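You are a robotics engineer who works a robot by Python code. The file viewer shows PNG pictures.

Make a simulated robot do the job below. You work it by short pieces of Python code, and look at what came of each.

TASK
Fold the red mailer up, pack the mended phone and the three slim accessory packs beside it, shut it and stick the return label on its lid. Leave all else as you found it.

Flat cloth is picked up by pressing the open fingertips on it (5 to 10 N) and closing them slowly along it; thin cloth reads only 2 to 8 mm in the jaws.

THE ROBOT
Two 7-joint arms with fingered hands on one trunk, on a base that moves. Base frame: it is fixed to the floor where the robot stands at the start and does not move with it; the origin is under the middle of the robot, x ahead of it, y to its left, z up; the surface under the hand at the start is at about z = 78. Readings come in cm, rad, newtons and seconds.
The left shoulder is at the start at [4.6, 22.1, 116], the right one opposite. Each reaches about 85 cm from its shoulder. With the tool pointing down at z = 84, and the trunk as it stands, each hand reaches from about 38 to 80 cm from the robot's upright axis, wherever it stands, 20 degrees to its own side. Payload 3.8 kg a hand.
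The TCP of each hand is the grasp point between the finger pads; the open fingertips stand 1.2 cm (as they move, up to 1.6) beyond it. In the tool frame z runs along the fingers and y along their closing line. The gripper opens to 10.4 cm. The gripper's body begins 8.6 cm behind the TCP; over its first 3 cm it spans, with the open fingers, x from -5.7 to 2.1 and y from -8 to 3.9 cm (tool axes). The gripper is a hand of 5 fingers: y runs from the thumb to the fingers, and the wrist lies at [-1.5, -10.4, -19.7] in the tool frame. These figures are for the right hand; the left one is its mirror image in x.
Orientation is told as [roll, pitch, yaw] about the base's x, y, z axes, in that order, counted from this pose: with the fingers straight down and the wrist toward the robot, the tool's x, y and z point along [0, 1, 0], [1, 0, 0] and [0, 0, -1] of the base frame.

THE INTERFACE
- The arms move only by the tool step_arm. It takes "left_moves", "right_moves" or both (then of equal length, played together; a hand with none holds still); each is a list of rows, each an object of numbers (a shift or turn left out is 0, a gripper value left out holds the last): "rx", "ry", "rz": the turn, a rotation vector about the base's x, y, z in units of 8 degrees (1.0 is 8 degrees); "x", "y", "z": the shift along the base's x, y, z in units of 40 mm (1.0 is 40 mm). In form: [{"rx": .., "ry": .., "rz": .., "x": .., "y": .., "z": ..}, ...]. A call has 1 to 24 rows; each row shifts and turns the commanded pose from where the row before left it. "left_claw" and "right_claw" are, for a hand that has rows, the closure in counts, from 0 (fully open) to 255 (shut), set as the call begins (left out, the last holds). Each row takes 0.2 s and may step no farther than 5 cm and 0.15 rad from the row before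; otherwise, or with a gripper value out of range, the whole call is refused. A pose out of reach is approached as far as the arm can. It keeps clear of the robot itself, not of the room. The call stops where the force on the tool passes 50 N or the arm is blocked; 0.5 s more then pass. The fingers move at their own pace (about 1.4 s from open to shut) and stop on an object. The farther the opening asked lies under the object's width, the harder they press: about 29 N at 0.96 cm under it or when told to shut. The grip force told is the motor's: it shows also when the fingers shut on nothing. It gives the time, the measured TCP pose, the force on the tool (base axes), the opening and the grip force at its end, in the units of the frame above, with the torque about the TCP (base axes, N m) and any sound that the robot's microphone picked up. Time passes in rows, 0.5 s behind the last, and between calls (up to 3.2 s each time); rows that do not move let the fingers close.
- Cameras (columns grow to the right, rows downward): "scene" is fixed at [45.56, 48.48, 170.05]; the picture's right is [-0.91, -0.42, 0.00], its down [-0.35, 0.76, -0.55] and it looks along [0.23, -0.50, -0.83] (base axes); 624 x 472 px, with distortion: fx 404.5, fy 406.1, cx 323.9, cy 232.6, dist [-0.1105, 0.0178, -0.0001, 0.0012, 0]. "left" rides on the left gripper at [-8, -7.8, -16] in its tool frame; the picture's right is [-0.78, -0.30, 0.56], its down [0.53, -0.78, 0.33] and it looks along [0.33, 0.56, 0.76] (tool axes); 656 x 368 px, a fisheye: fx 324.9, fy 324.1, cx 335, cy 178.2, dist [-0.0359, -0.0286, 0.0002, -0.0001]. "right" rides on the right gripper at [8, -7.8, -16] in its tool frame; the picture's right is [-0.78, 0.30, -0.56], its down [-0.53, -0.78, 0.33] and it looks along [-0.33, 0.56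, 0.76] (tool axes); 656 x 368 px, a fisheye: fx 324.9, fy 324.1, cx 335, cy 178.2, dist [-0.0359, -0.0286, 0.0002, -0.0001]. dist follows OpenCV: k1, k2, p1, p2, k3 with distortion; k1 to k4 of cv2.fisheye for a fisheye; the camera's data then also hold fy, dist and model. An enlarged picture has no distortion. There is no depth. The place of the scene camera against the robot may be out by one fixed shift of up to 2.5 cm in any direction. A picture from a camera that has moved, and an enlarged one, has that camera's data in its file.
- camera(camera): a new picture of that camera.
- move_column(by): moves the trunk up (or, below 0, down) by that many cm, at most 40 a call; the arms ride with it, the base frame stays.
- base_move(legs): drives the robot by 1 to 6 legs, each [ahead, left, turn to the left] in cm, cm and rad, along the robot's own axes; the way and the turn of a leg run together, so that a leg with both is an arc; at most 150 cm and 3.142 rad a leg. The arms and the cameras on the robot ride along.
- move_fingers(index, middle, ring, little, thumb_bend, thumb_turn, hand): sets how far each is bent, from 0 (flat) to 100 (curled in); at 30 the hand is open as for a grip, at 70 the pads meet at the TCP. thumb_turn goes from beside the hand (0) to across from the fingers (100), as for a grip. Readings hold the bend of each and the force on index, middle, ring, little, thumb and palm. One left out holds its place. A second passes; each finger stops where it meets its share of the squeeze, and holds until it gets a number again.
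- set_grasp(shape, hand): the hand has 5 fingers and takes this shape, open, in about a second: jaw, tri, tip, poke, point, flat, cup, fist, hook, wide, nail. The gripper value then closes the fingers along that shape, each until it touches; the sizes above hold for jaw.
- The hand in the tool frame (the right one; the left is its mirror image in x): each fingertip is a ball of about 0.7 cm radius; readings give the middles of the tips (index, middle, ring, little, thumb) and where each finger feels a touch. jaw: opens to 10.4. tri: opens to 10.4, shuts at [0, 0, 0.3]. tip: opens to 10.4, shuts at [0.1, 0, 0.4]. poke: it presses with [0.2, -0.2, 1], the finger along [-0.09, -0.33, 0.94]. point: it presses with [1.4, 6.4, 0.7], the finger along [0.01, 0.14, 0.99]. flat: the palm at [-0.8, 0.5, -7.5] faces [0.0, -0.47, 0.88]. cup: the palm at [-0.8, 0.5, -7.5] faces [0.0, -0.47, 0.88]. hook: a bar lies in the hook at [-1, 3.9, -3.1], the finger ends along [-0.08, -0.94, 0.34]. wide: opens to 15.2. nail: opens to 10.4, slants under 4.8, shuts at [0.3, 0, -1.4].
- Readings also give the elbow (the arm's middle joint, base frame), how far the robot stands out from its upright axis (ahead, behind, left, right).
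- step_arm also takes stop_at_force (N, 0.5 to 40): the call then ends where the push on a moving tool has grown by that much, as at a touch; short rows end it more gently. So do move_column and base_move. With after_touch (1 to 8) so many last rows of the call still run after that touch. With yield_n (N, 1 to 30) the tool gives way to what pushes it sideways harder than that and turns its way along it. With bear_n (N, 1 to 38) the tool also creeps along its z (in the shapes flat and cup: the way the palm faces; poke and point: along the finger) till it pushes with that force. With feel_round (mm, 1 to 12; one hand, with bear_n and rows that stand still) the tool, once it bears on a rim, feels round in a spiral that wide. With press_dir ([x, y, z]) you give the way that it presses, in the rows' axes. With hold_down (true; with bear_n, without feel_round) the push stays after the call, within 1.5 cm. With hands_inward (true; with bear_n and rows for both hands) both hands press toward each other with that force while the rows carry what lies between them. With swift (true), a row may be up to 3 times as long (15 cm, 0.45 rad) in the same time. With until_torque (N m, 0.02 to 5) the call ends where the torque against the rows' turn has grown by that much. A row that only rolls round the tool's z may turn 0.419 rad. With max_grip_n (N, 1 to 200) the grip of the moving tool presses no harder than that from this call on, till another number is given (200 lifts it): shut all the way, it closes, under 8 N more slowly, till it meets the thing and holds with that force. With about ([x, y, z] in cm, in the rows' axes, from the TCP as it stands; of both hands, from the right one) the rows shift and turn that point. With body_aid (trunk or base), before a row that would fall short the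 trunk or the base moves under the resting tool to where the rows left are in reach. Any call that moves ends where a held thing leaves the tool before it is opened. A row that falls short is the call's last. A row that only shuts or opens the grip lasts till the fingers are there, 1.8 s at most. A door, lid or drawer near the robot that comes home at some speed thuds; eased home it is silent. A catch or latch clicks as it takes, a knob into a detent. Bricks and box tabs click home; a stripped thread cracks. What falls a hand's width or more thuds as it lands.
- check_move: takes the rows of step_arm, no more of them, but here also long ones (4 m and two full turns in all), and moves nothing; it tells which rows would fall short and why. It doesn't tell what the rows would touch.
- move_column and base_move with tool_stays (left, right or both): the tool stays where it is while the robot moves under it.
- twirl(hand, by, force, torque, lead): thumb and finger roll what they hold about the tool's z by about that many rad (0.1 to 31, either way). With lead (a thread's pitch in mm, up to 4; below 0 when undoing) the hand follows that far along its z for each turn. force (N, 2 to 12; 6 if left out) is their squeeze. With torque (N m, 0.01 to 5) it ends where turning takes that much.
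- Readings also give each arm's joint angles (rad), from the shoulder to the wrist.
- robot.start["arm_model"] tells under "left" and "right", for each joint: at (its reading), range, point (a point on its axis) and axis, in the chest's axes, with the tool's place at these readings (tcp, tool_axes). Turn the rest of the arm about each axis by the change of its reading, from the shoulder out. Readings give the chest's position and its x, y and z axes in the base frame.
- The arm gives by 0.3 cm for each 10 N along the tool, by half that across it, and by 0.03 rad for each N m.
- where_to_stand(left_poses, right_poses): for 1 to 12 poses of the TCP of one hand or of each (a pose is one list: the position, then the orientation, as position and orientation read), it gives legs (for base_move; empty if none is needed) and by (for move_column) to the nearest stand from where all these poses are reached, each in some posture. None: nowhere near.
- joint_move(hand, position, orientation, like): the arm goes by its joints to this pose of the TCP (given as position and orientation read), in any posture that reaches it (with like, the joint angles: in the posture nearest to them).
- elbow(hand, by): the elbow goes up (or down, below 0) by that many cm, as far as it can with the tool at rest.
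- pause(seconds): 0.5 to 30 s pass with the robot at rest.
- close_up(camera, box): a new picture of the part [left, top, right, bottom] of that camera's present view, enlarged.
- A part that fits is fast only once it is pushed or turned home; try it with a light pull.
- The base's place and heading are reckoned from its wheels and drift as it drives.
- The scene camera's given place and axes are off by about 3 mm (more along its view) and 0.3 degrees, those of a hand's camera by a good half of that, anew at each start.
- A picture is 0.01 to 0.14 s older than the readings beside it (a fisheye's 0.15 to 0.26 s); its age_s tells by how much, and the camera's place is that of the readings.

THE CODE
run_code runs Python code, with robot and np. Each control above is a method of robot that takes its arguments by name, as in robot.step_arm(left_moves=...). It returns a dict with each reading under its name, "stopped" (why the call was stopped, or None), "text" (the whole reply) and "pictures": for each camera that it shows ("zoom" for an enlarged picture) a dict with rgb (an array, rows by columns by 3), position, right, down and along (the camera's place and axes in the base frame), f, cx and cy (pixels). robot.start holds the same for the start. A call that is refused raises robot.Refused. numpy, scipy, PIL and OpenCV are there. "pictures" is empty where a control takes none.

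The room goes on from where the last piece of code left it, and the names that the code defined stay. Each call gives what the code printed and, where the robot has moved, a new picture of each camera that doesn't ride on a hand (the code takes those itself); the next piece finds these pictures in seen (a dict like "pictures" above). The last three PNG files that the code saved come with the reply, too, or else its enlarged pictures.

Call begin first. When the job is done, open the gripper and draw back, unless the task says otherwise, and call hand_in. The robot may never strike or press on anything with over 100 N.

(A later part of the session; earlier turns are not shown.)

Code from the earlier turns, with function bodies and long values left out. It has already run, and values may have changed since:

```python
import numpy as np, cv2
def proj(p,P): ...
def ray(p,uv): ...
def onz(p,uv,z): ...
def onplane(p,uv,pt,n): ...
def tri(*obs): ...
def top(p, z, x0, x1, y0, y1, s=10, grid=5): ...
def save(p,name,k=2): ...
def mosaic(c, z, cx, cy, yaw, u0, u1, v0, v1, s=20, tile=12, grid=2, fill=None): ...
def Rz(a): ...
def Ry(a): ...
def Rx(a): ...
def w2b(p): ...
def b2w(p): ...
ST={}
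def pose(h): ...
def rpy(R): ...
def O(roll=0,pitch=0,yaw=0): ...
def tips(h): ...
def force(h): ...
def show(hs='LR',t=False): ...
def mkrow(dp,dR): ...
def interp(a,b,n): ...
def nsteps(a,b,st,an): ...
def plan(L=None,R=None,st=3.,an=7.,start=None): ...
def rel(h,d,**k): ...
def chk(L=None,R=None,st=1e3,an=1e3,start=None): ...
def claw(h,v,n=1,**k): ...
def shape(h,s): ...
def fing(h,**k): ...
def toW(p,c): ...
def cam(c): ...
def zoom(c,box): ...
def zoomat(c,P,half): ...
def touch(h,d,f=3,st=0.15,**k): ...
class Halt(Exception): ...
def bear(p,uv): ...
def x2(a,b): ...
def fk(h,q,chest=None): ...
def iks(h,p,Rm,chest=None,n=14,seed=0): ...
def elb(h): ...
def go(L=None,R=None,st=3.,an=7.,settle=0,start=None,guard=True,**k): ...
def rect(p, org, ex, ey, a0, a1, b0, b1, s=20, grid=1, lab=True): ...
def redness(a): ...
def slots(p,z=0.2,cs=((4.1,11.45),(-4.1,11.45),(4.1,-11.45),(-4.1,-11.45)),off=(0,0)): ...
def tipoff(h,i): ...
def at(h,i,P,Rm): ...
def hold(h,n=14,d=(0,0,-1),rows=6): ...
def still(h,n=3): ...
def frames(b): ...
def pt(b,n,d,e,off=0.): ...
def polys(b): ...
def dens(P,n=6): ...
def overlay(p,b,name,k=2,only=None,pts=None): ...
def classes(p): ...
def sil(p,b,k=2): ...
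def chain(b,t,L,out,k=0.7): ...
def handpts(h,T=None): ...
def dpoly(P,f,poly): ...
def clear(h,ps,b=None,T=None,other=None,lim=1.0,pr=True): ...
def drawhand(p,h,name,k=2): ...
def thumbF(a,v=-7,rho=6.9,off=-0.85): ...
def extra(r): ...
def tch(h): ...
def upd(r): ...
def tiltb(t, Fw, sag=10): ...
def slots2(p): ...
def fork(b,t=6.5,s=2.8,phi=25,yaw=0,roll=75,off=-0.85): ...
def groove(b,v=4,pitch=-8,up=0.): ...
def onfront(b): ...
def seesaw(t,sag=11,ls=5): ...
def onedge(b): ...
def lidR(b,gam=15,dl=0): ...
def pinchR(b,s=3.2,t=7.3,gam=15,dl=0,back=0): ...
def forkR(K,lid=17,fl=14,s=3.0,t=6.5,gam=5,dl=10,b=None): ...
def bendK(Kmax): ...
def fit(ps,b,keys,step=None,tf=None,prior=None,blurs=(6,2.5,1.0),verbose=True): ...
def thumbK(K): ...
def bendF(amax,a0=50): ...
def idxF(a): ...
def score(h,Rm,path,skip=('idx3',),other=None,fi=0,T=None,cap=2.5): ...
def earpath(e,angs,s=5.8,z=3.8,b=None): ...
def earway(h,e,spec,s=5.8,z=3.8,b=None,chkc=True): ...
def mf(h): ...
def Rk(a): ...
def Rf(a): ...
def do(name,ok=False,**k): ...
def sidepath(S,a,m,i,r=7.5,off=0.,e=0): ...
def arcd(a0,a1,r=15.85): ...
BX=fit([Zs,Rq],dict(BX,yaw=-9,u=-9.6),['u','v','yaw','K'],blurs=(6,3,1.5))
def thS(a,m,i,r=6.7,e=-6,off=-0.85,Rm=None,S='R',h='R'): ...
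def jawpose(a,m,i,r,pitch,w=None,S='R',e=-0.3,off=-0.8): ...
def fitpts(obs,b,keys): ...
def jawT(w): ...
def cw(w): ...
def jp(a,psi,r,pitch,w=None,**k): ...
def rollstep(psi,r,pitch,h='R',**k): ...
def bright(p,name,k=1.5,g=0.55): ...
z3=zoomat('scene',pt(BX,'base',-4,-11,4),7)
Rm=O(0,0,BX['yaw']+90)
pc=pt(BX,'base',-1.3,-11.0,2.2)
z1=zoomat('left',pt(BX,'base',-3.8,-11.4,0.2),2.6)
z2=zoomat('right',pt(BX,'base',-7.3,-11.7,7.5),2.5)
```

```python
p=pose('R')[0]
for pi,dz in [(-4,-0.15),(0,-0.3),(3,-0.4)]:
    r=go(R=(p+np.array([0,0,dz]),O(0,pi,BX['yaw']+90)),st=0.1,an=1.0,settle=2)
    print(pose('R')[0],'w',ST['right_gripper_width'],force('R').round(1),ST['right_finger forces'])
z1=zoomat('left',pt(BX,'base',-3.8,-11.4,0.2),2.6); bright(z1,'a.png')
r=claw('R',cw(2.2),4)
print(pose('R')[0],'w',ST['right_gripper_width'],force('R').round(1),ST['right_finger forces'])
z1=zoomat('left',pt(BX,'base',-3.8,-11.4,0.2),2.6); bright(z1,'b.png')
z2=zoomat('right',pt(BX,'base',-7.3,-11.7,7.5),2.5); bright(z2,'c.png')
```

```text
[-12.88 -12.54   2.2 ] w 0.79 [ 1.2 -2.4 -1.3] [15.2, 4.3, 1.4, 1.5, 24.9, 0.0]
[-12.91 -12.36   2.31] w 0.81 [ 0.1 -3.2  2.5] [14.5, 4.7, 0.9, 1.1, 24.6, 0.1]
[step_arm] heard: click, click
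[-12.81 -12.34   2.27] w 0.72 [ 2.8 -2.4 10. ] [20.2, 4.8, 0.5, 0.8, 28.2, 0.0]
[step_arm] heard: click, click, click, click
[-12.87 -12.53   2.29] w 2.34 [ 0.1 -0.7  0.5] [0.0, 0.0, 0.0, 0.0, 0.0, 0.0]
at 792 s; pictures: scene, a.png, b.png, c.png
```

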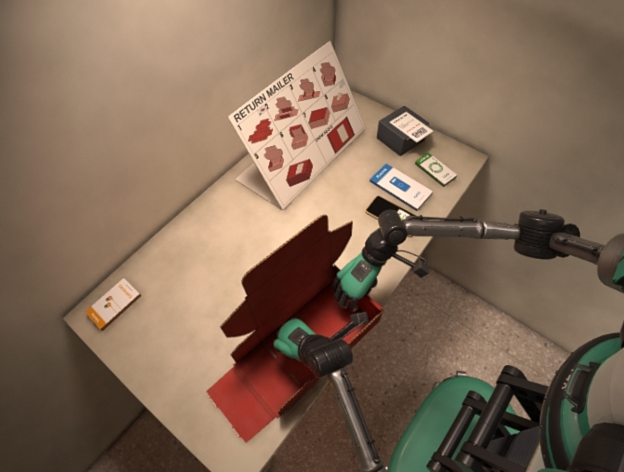

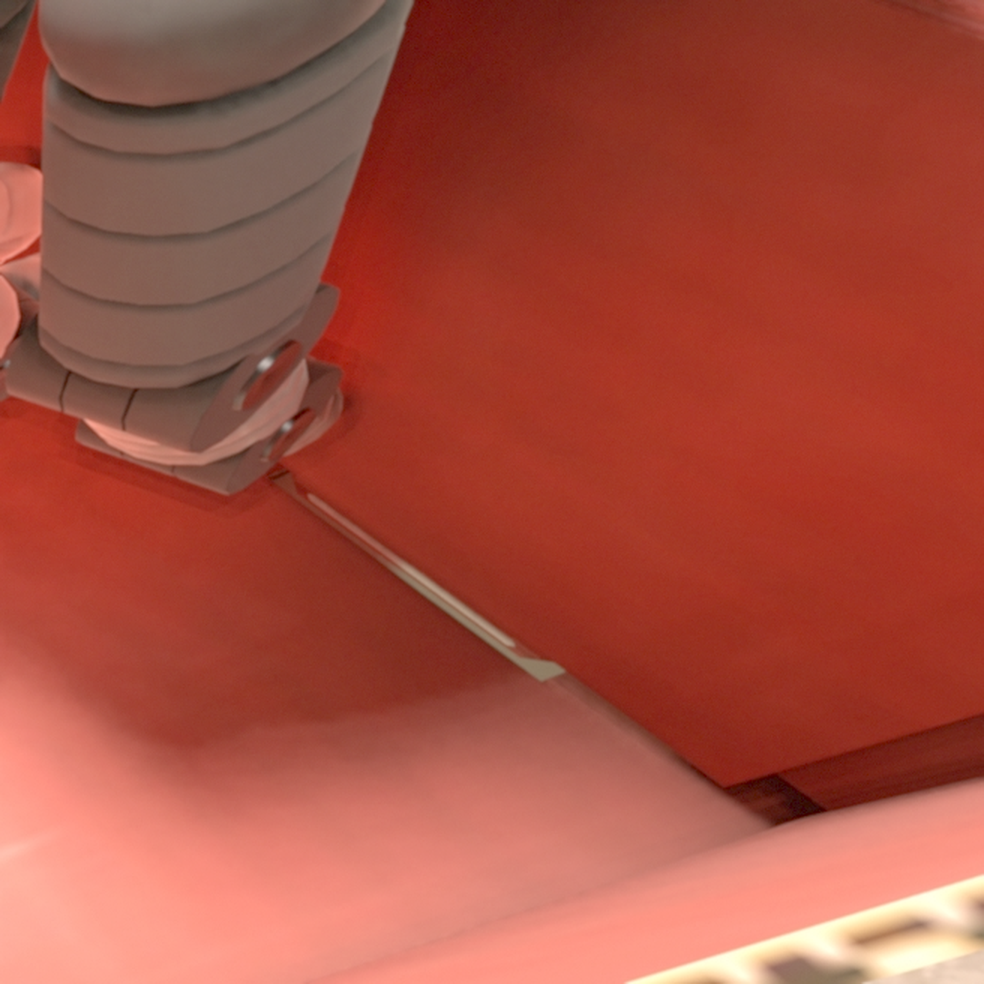

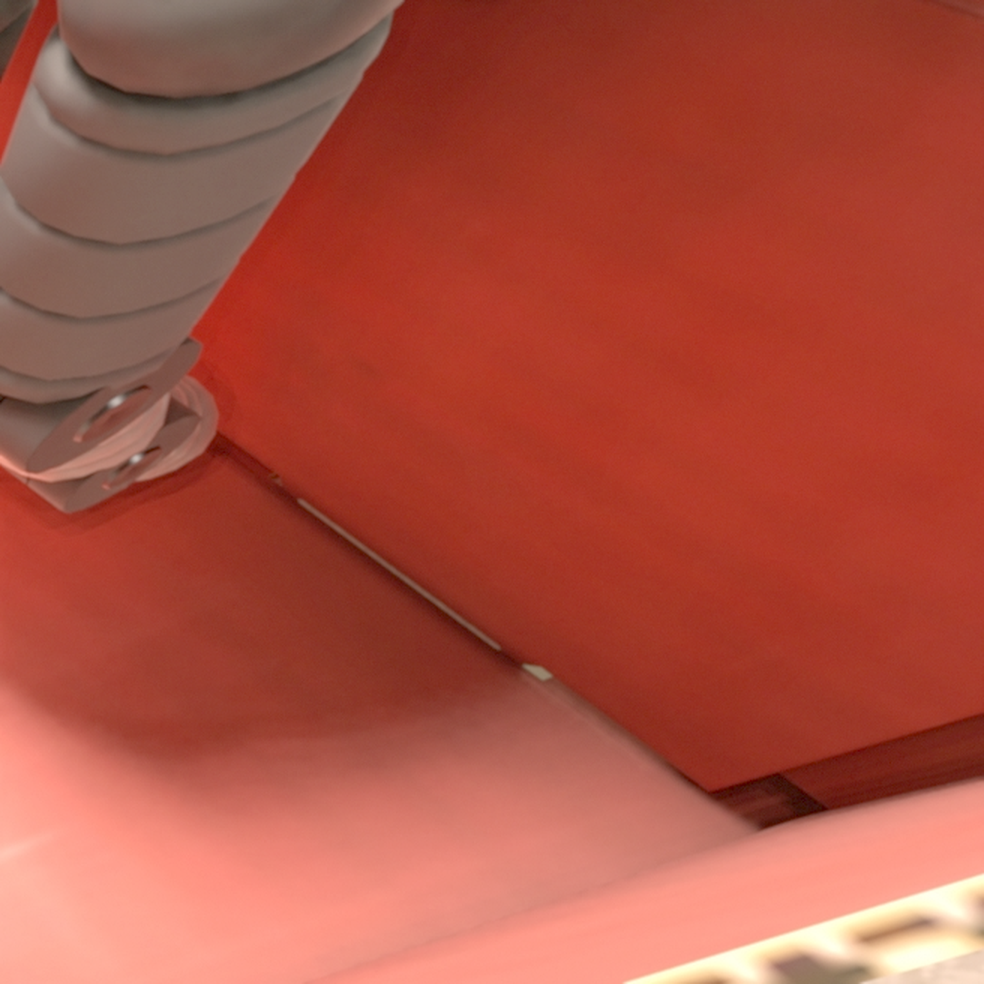

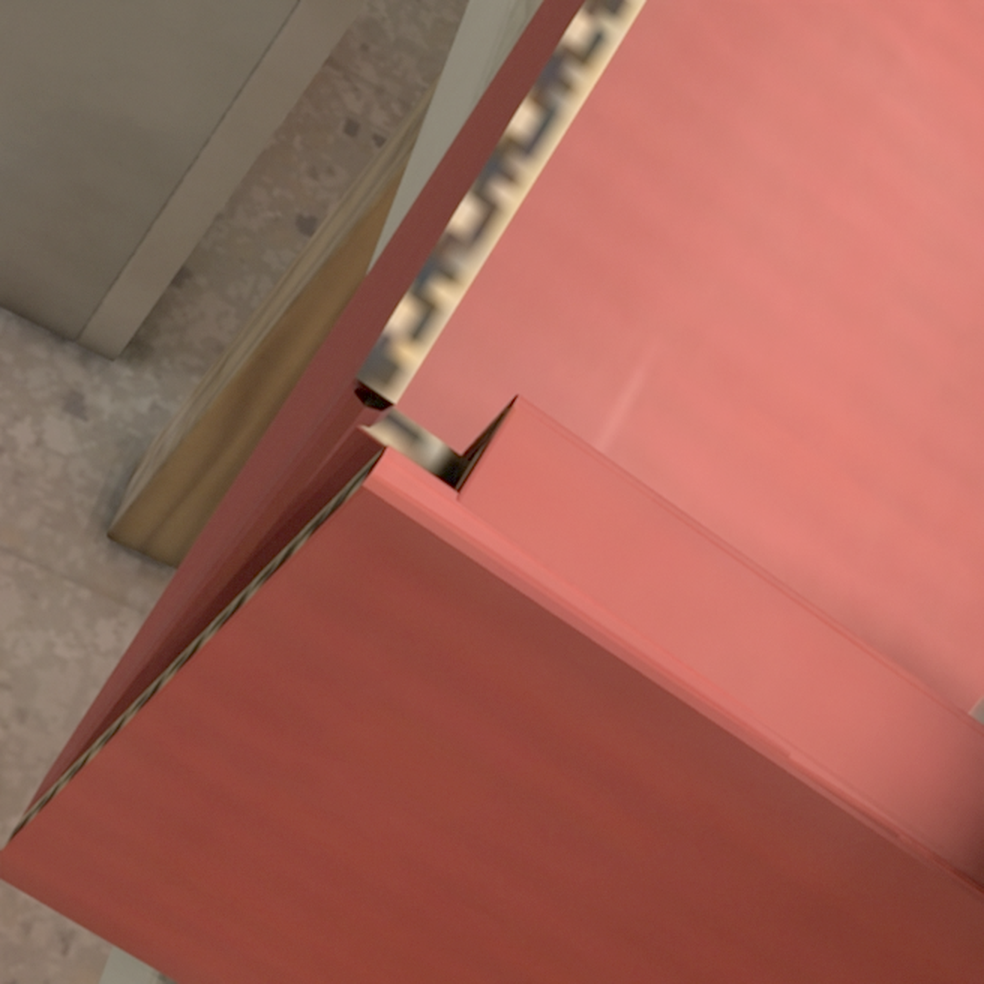

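```python
BX.update(sR=90,mR=90,iR=90,F=88,K=88.5)
claw('R',cw(5),3)
rel('L',[0,0,3],st=0.6); go(L=[(np.array([-9,6,13.]),None),(np.array([-17,11,17.]),None)],st=2.5)
show('LR')
z1=zoomat('left',pt(BX,'base',0,-11.4,2),9); bright(z1,'a.png')
z3=zoomat('scene',pt(BX,'base',0,0,6),26); overlay(z3,BX,'b.png',1.5)
pl=cam('left'); overlay(pl,BX,'c.png',2)
```

```text
off L [-0.03  0.18 -0.96] 0.6 deg
L p [-17.11  10.96  17.06] rpy [ 0.   0.1 -7.9] F [0.1 0.3 0.8] w 0.01 ff [0.0, 0.0, 0.0, 0.1, 0.1, 0.1] q [ 0.5   0.57 -0.2   2.22  0.56 -1.74  0.39] elb [-49.  28.  16.]
R p [-12.68 -12.38   2.17] rpy [-0.5  2.5 80.7] F [-1.2 -0.5  0.3] w 5.04 ff [0.0, 0.0, 0.0, 0.1, 0.0, 0.0] q [ 0.94  0.43 -0.91  1.42  1.25 -1.23 -0.75] elb [-39. -42.  20.]
at 798 s; pictures: scene, a.png, b.png, c.png
```

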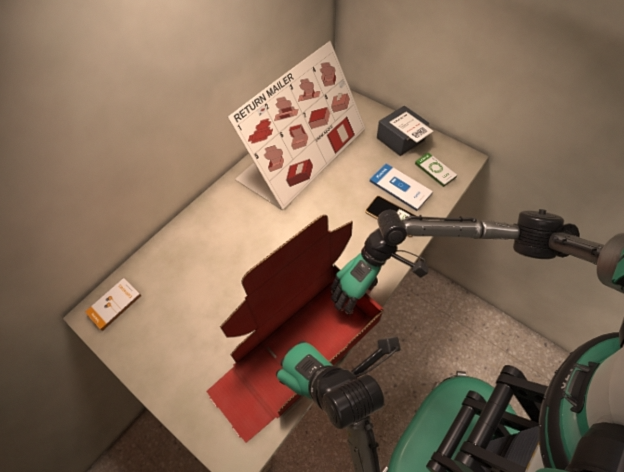

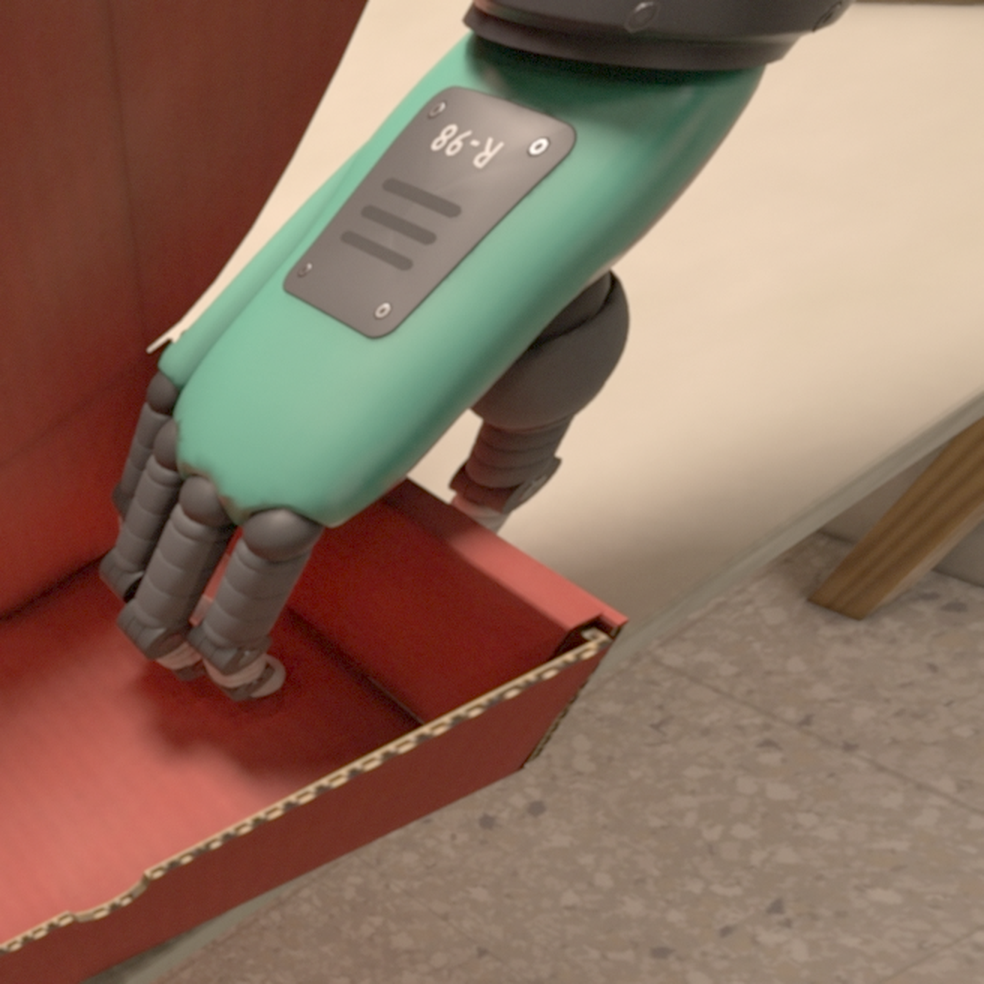

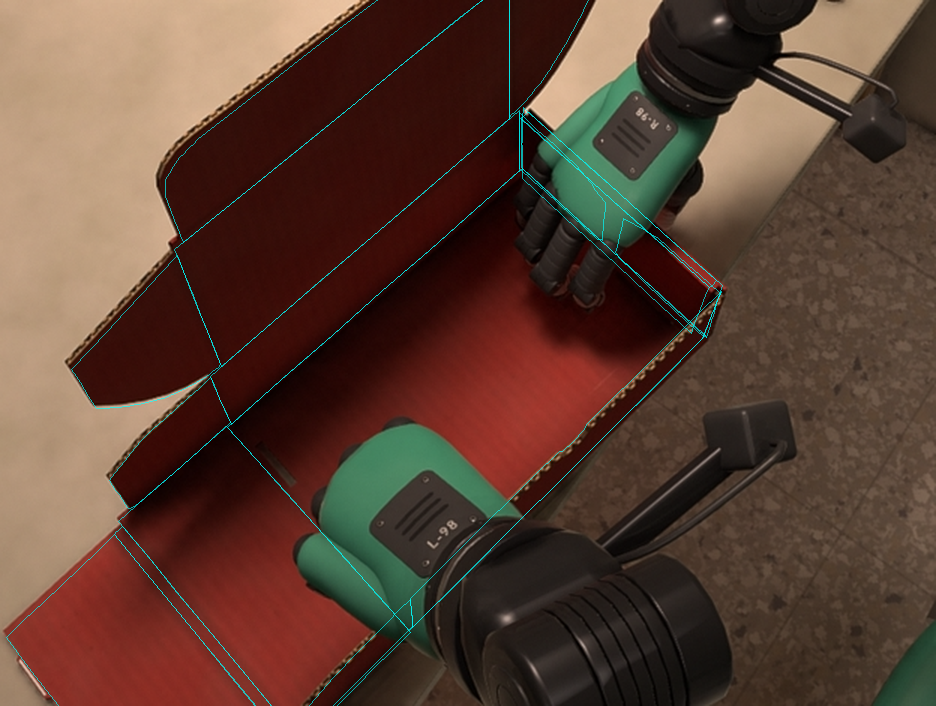

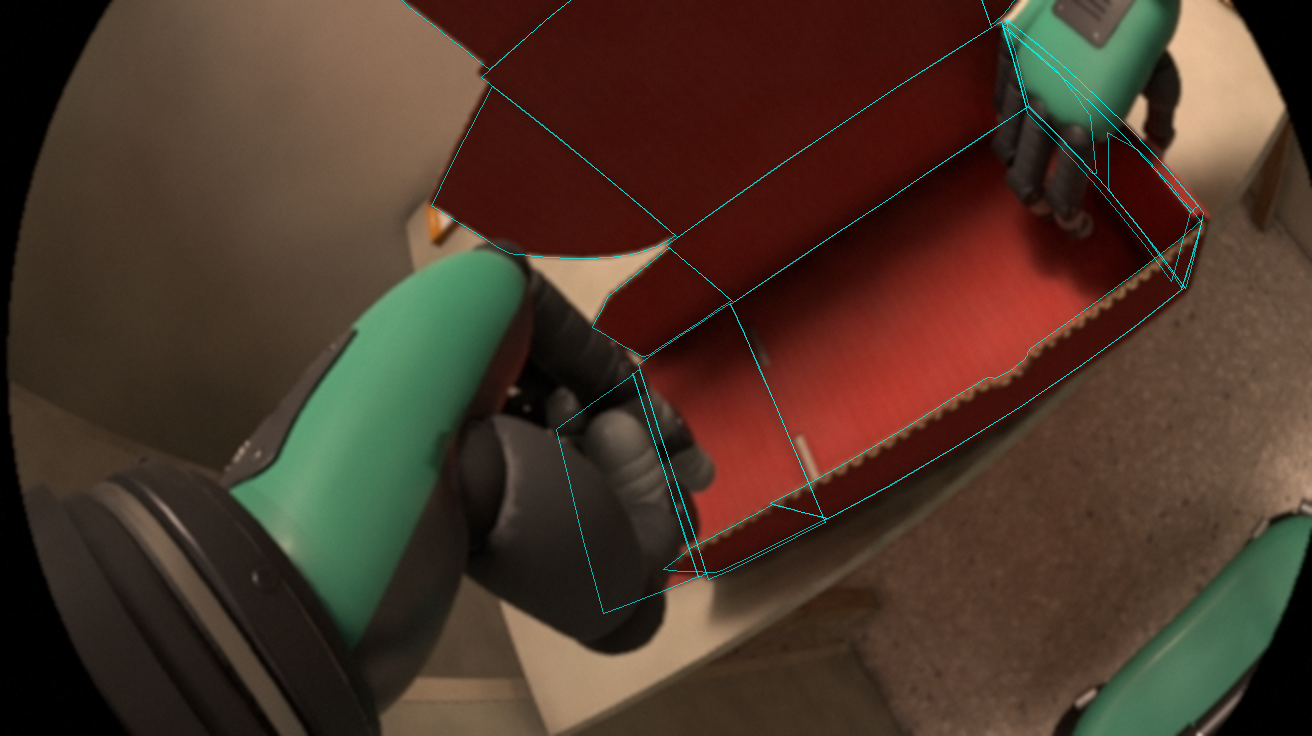

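```python
go(R=(pt(BX,'base',-1.3,-11.85,4.2),O(0,0,BX['yaw']+90)),st=1)
claw('R',255,8,max_grip_n=16); show('R')
p0,R0=pose('R'); b0=dict(BX)
tgt=dict(BX,u=-8.6,v=-13.0,yaw=5.0)
W=[]
for s in np.linspace(0.2,1,5):
    y=b0['yaw']+s*(tgt['yaw']-b0['yaw'])
    W.append((p0+s*(pt(tgt,'base',-1.3,-11.85,4.2)-pt(b0,'base',-1.3,-11.85,4.2)),Rz(y-b0['yaw'])@R0))
print(chk(R=W[-1])[:100])
go(R=W,st=0.7,an=1.5); show('R')
r=do('base_move',legs=[[0,-6,0]]); print(ST['robot x, y, heading']); show('LR')
BX.update(u=-8.6,v=-19,yaw=5.0)
z3=zoomat('scene',pt(BX,'base',0,0,6),30); pl=cam('left'); pr=cam('right')
b=fit([z3,pl,pr],BX,['u','v','yaw'])
overlay(z3,b,'a.png',1.5); overlay(pl,b,'c.png',2); overlay(pr,b,'b.png',2)
```

```text
R p [-12.92 -12.34   4.28] rpy [-0.1  0.2 81.3] F [ 0.3 -0.3  0. ] w 0.32 ff [9.4, 2.9, 1.6, 1.4, 15.4, 0.0] q [ 0.94  0.45 -0.88  1.46  1.29 -1.25 -0.75] elb [-39. -42.  20.]
every row is in reach | right fingertips at the last pose, as now bent (base frame): [[56.0, -3.7, 8
R p [ -8.96 -25.1    4.35] rpy [ 0.3 -0.2 94.7] F [ 0.3  0.8 -0.6] w 0.3 ff [10.4, 3.2, 2.1, 0.4, 16.0, 0.0] q [ 1.04  0.51 -0.78  1.12  1.51 -1.48 -1.31] elb [-38. -44.  23.]
[3.66, 16.63, -0.219]
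L p [-17.05   4.95  16.93] rpy [-0.1  0.2 -8. ] F [ 0.3  0.2 -1.1] w 0.01 ff [0.1, 0.0, 0.1, 0.0, 0.0, 0.0] q [ 0.5   0.57 -0.2   2.22  0.56 -1.74  0.39] elb [-48.  22.  15.]
R p [ -8.98 -31.05   4.35] rpy [ 0.3 -0.1 94.5] F [ 0.5 -0.2  0.8] w 0.27 ff [10.2, 2.9, 1.5, 0.4, 15.3, 0.1] q [ 1.04  0.51 -0.78  1.11  1.51 -1.48 -1.31] elb [-38. -50.  23.]
fit 40.2 {'u': -7.53, 'v': -19.27, 'yaw': -1.09}
at 809 s; pictures: scene, a.png, c.png, b.png
```

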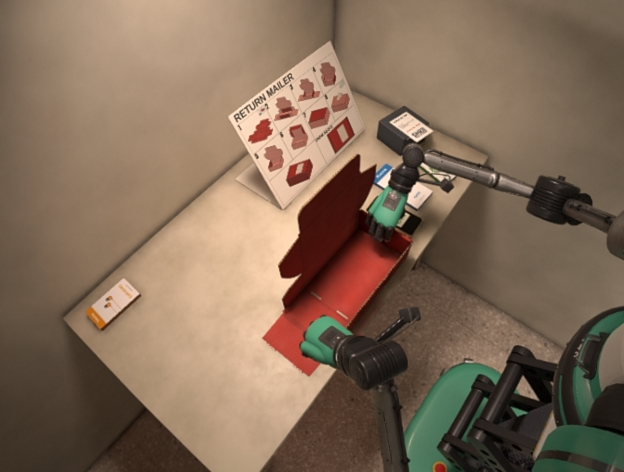

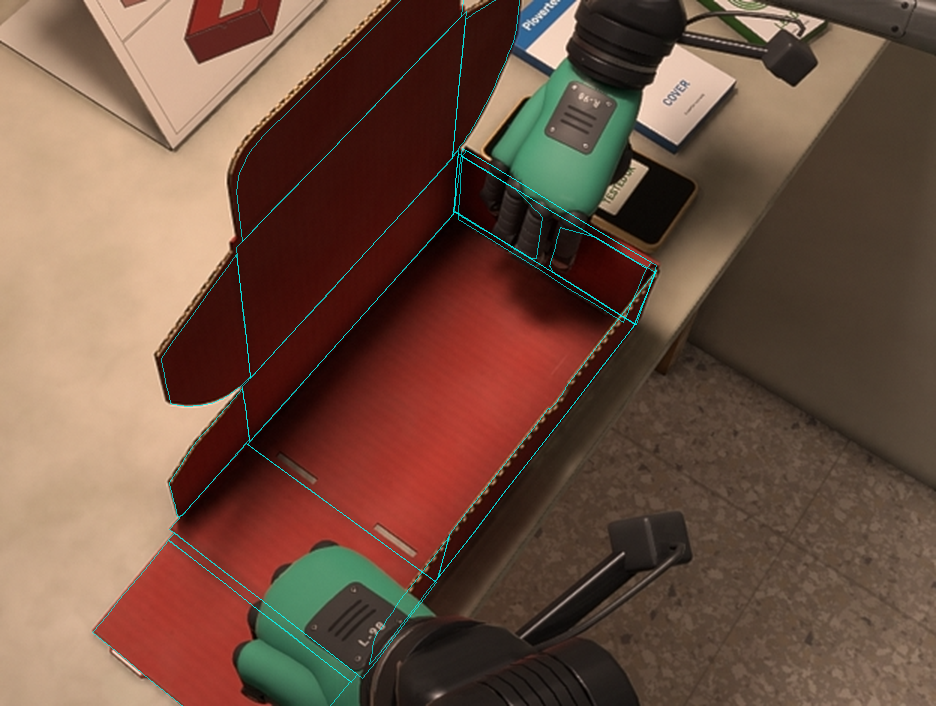

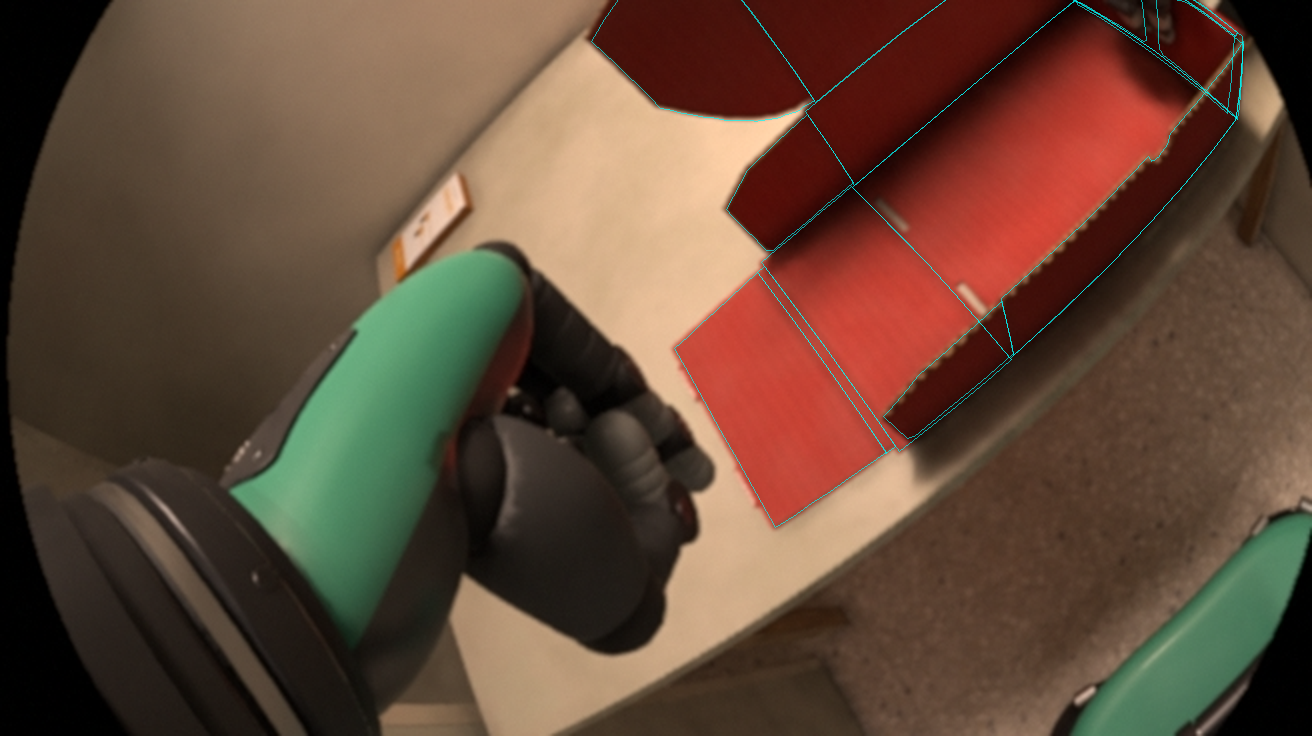

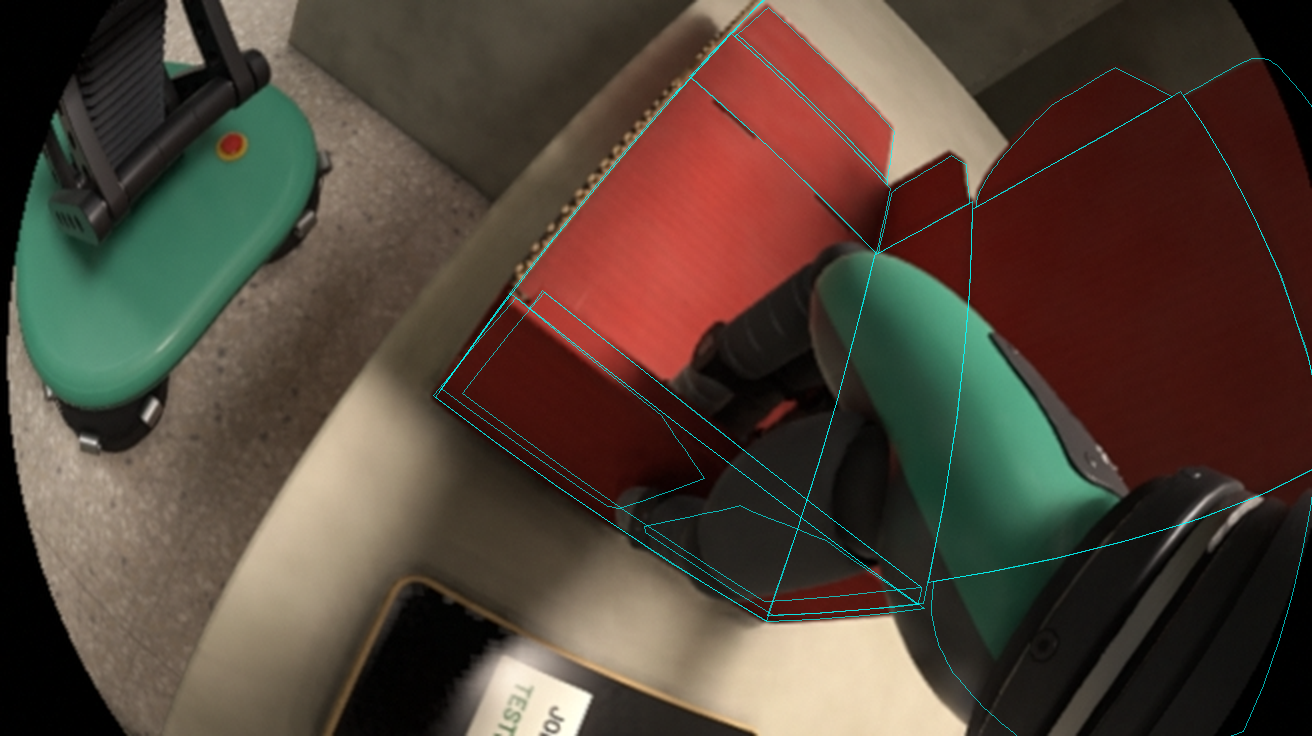

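```python
BX.update({k:b[k] for k in ('u','v','yaw')})
piv=pose('R')[0].copy()
def about(b,piv,dy):
    c=Rz(dy)@(np.array([b['u'],b['v'],0])-piv*[1,1,0])+piv*[1,1,0]; return dict(b,u=float(c[0]),v=float(c[1]),yaw=b['yaw']+dy)
print(type(at('L',0,np.zeros(3),O())))
def AT(h,i,P,Rm):
    q=at(h,i,np.asarray(P,float),Rm); return q if isinstance(q,tuple) else (q,Rm)
RL=O(0,8,-5)
W=[AT('L',0,pt(BX,'base',-4.5,9,12),RL),AT('L',0,pt(BX,'base',-4.8,9,5.8),RL)]+[AT('L',0,pt(about(BX,piv,d),'base',-6.9,9,5.8),RL) for d in (0,4,8,12)]
clear('L',W[1],BX,other=pose('R')); clear('L',W[-1],about(BX,piv,12),other=pose('R'))
go(L=W[:2],st=2); 
go(L=W[2:],R=[(None,Rz(d)@pose('R')[1]) for d in (0,0,2,4)],st=0.4)
show('LR')
BX=about(BX,piv,12)
go(L=[AT('L',0,pt(BX,'base',-4.5,9,6),RL),AT('L',0,pt(BX,'base',-5,11,15),RL)],st=2)
z3=zoomat('scene',pt(BX,'base',0,0,6),30); pl=cam('left'); pr=cam('right')
b=fit([z3,pl,pr],BX,['u','v','yaw'])
overlay(z3,b,'a.png',1.5); overlay(pl,b,'c.png',2); overlay(pr,b,'b.png',2)
import dis
print(Rk(0),rpy(Rk(0)),rpy(Rk(65)),rpy(Rk(130)),rpy(Rf(0)),rpy(Rf(130)))
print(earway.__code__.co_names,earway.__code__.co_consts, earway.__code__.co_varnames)
```

```text
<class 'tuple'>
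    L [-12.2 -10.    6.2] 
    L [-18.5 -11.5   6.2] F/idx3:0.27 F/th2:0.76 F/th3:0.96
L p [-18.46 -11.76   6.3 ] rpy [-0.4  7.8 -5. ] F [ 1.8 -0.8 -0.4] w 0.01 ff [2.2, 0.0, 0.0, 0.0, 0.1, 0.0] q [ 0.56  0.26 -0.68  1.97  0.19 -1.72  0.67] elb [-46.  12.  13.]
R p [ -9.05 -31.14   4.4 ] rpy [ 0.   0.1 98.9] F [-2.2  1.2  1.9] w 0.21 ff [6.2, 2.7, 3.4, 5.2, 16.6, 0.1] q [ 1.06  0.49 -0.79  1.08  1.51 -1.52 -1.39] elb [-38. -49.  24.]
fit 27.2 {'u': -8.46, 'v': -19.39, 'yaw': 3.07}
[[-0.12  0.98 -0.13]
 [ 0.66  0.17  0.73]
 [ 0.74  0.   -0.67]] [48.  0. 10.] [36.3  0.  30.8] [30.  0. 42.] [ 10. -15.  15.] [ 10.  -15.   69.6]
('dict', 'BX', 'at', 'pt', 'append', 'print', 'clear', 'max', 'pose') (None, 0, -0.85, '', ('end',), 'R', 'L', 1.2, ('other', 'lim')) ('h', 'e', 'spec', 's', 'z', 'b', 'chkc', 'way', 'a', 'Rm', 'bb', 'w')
at 819 s; pictures: scene, a.png, c.png, b.png
```

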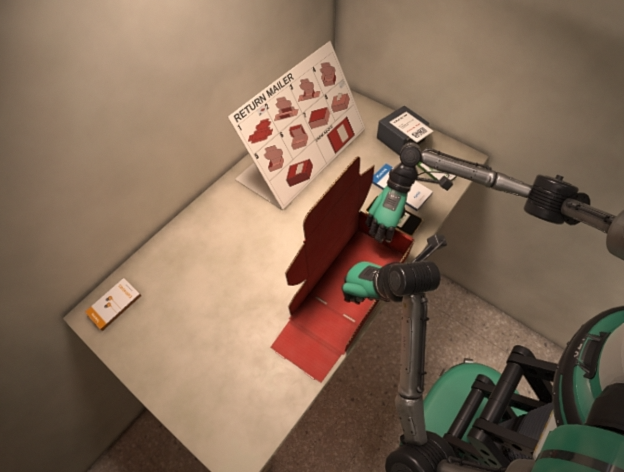

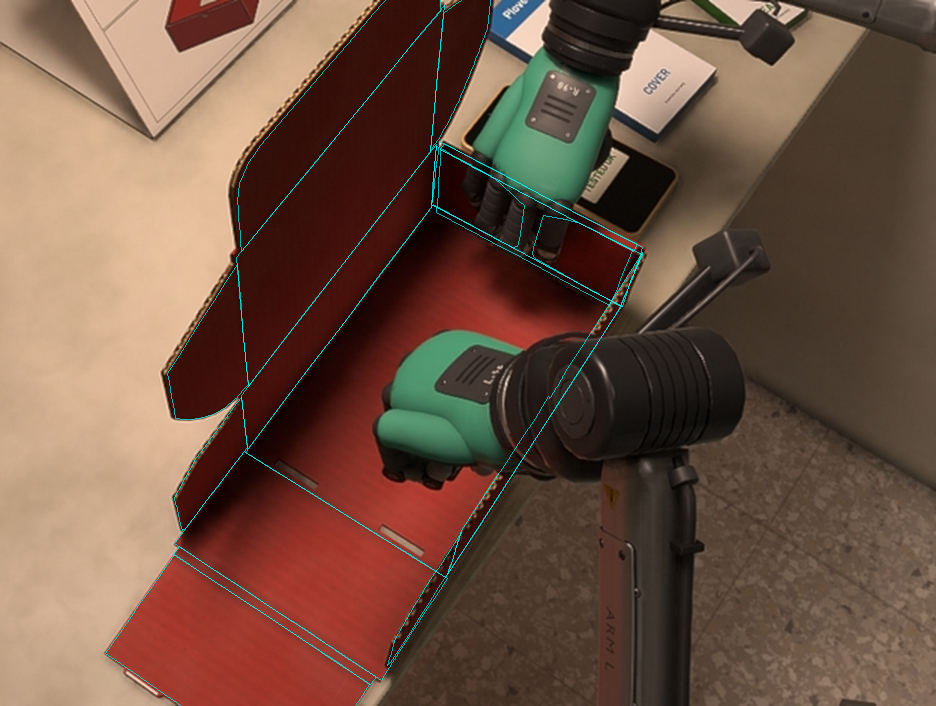

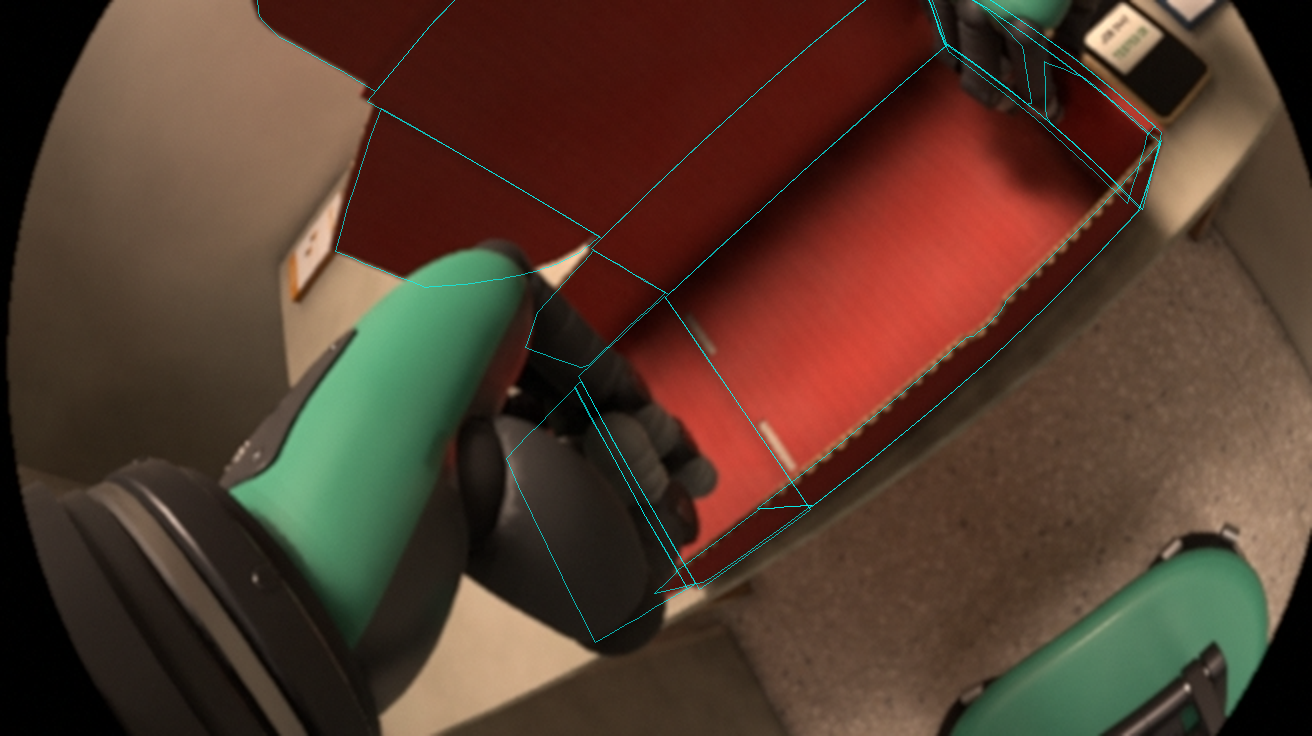

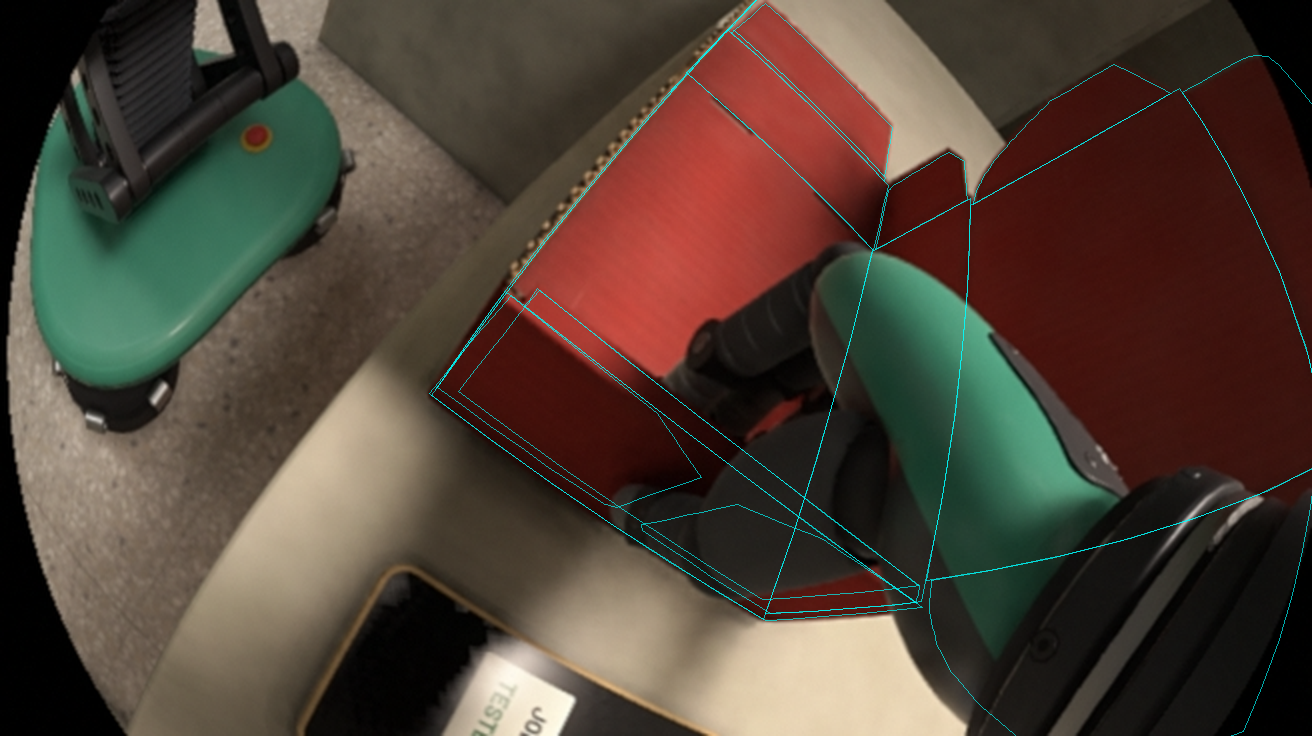

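```python
BX.update({k:b[k] for k in ('u','v','yaw')})
go(L=(np.array([-19,-2,17.]),O(0,0,-5)),st=2)
p,Rm=pose('R')
go(R=(p+np.array([-0.2,0,0]),Rz(7.5)@Rm),st=0.5,an=1.0); BX=about(BX,p,7.5); BX['u']-=0.2
claw('R',cw(3.5),6); show('R')
go(R=[(pose('R')[0]+np.array([0,0,8.5]),O(0,0,100))],st=1.5)
go(R=[(np.array([-14,-30,17.]),O(0,0,60)),(np.array([-15,-27,17.]),O(0,0,10))],st=2,an=6)
shape('R','poke'); show('LR')
z3=zoomat('scene',pt(BX,'base',0,0,6),30); pl=cam('left'); pr=cam('right')
b=fit([z3,pl,pr],BX,['u','v','yaw'])
overlay(z3,b,'a.png',1.5); overlay(pl,b,'c.png',2); overlay(pr,b,'b.png',2)
```

```text
R p [ -9.16 -30.95   4.36] rpy [  0.2  -0.2 106.1] F [-0.5 -1.3 -0.3] w 3.77 ff [0.0, 0.1, 0.0, 0.0, 0.1, 0.1] q [ 1.1   0.45 -0.81  0.98  1.52 -1.6  -1.52] elb [-37. -48.  24.]
L p [-18.97  -1.92  16.86] rpy [ 0.1  0.1 -5. ] F [-0.4 -0.1  0.4] w 0.01 ff [0.1, 0.0, 0.0, 0.0, 0.0, 0.0] q [ 0.56  0.44 -0.4   2.27  0.37 -1.85  0.55] elb [-46.  18.  15.]
R p [-14.91 -26.96  16.81] rpy [0.1 0.3 9.9] F [-0.7 -0.6 -0.7] w 0.0 ff [0.1, 0.0, 0.1, 0.0, 0.1, 0.1] q [ 0.94  0.7  -0.76  2.09  0.69 -1.59  0.76] elb [-42. -55.  23.]
fit 40.1 {'u': -9.68, 'v': -19.21, 'yaw': 7.86}
at 832 s; pictures: scene, a.png, c.png, b.png
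```

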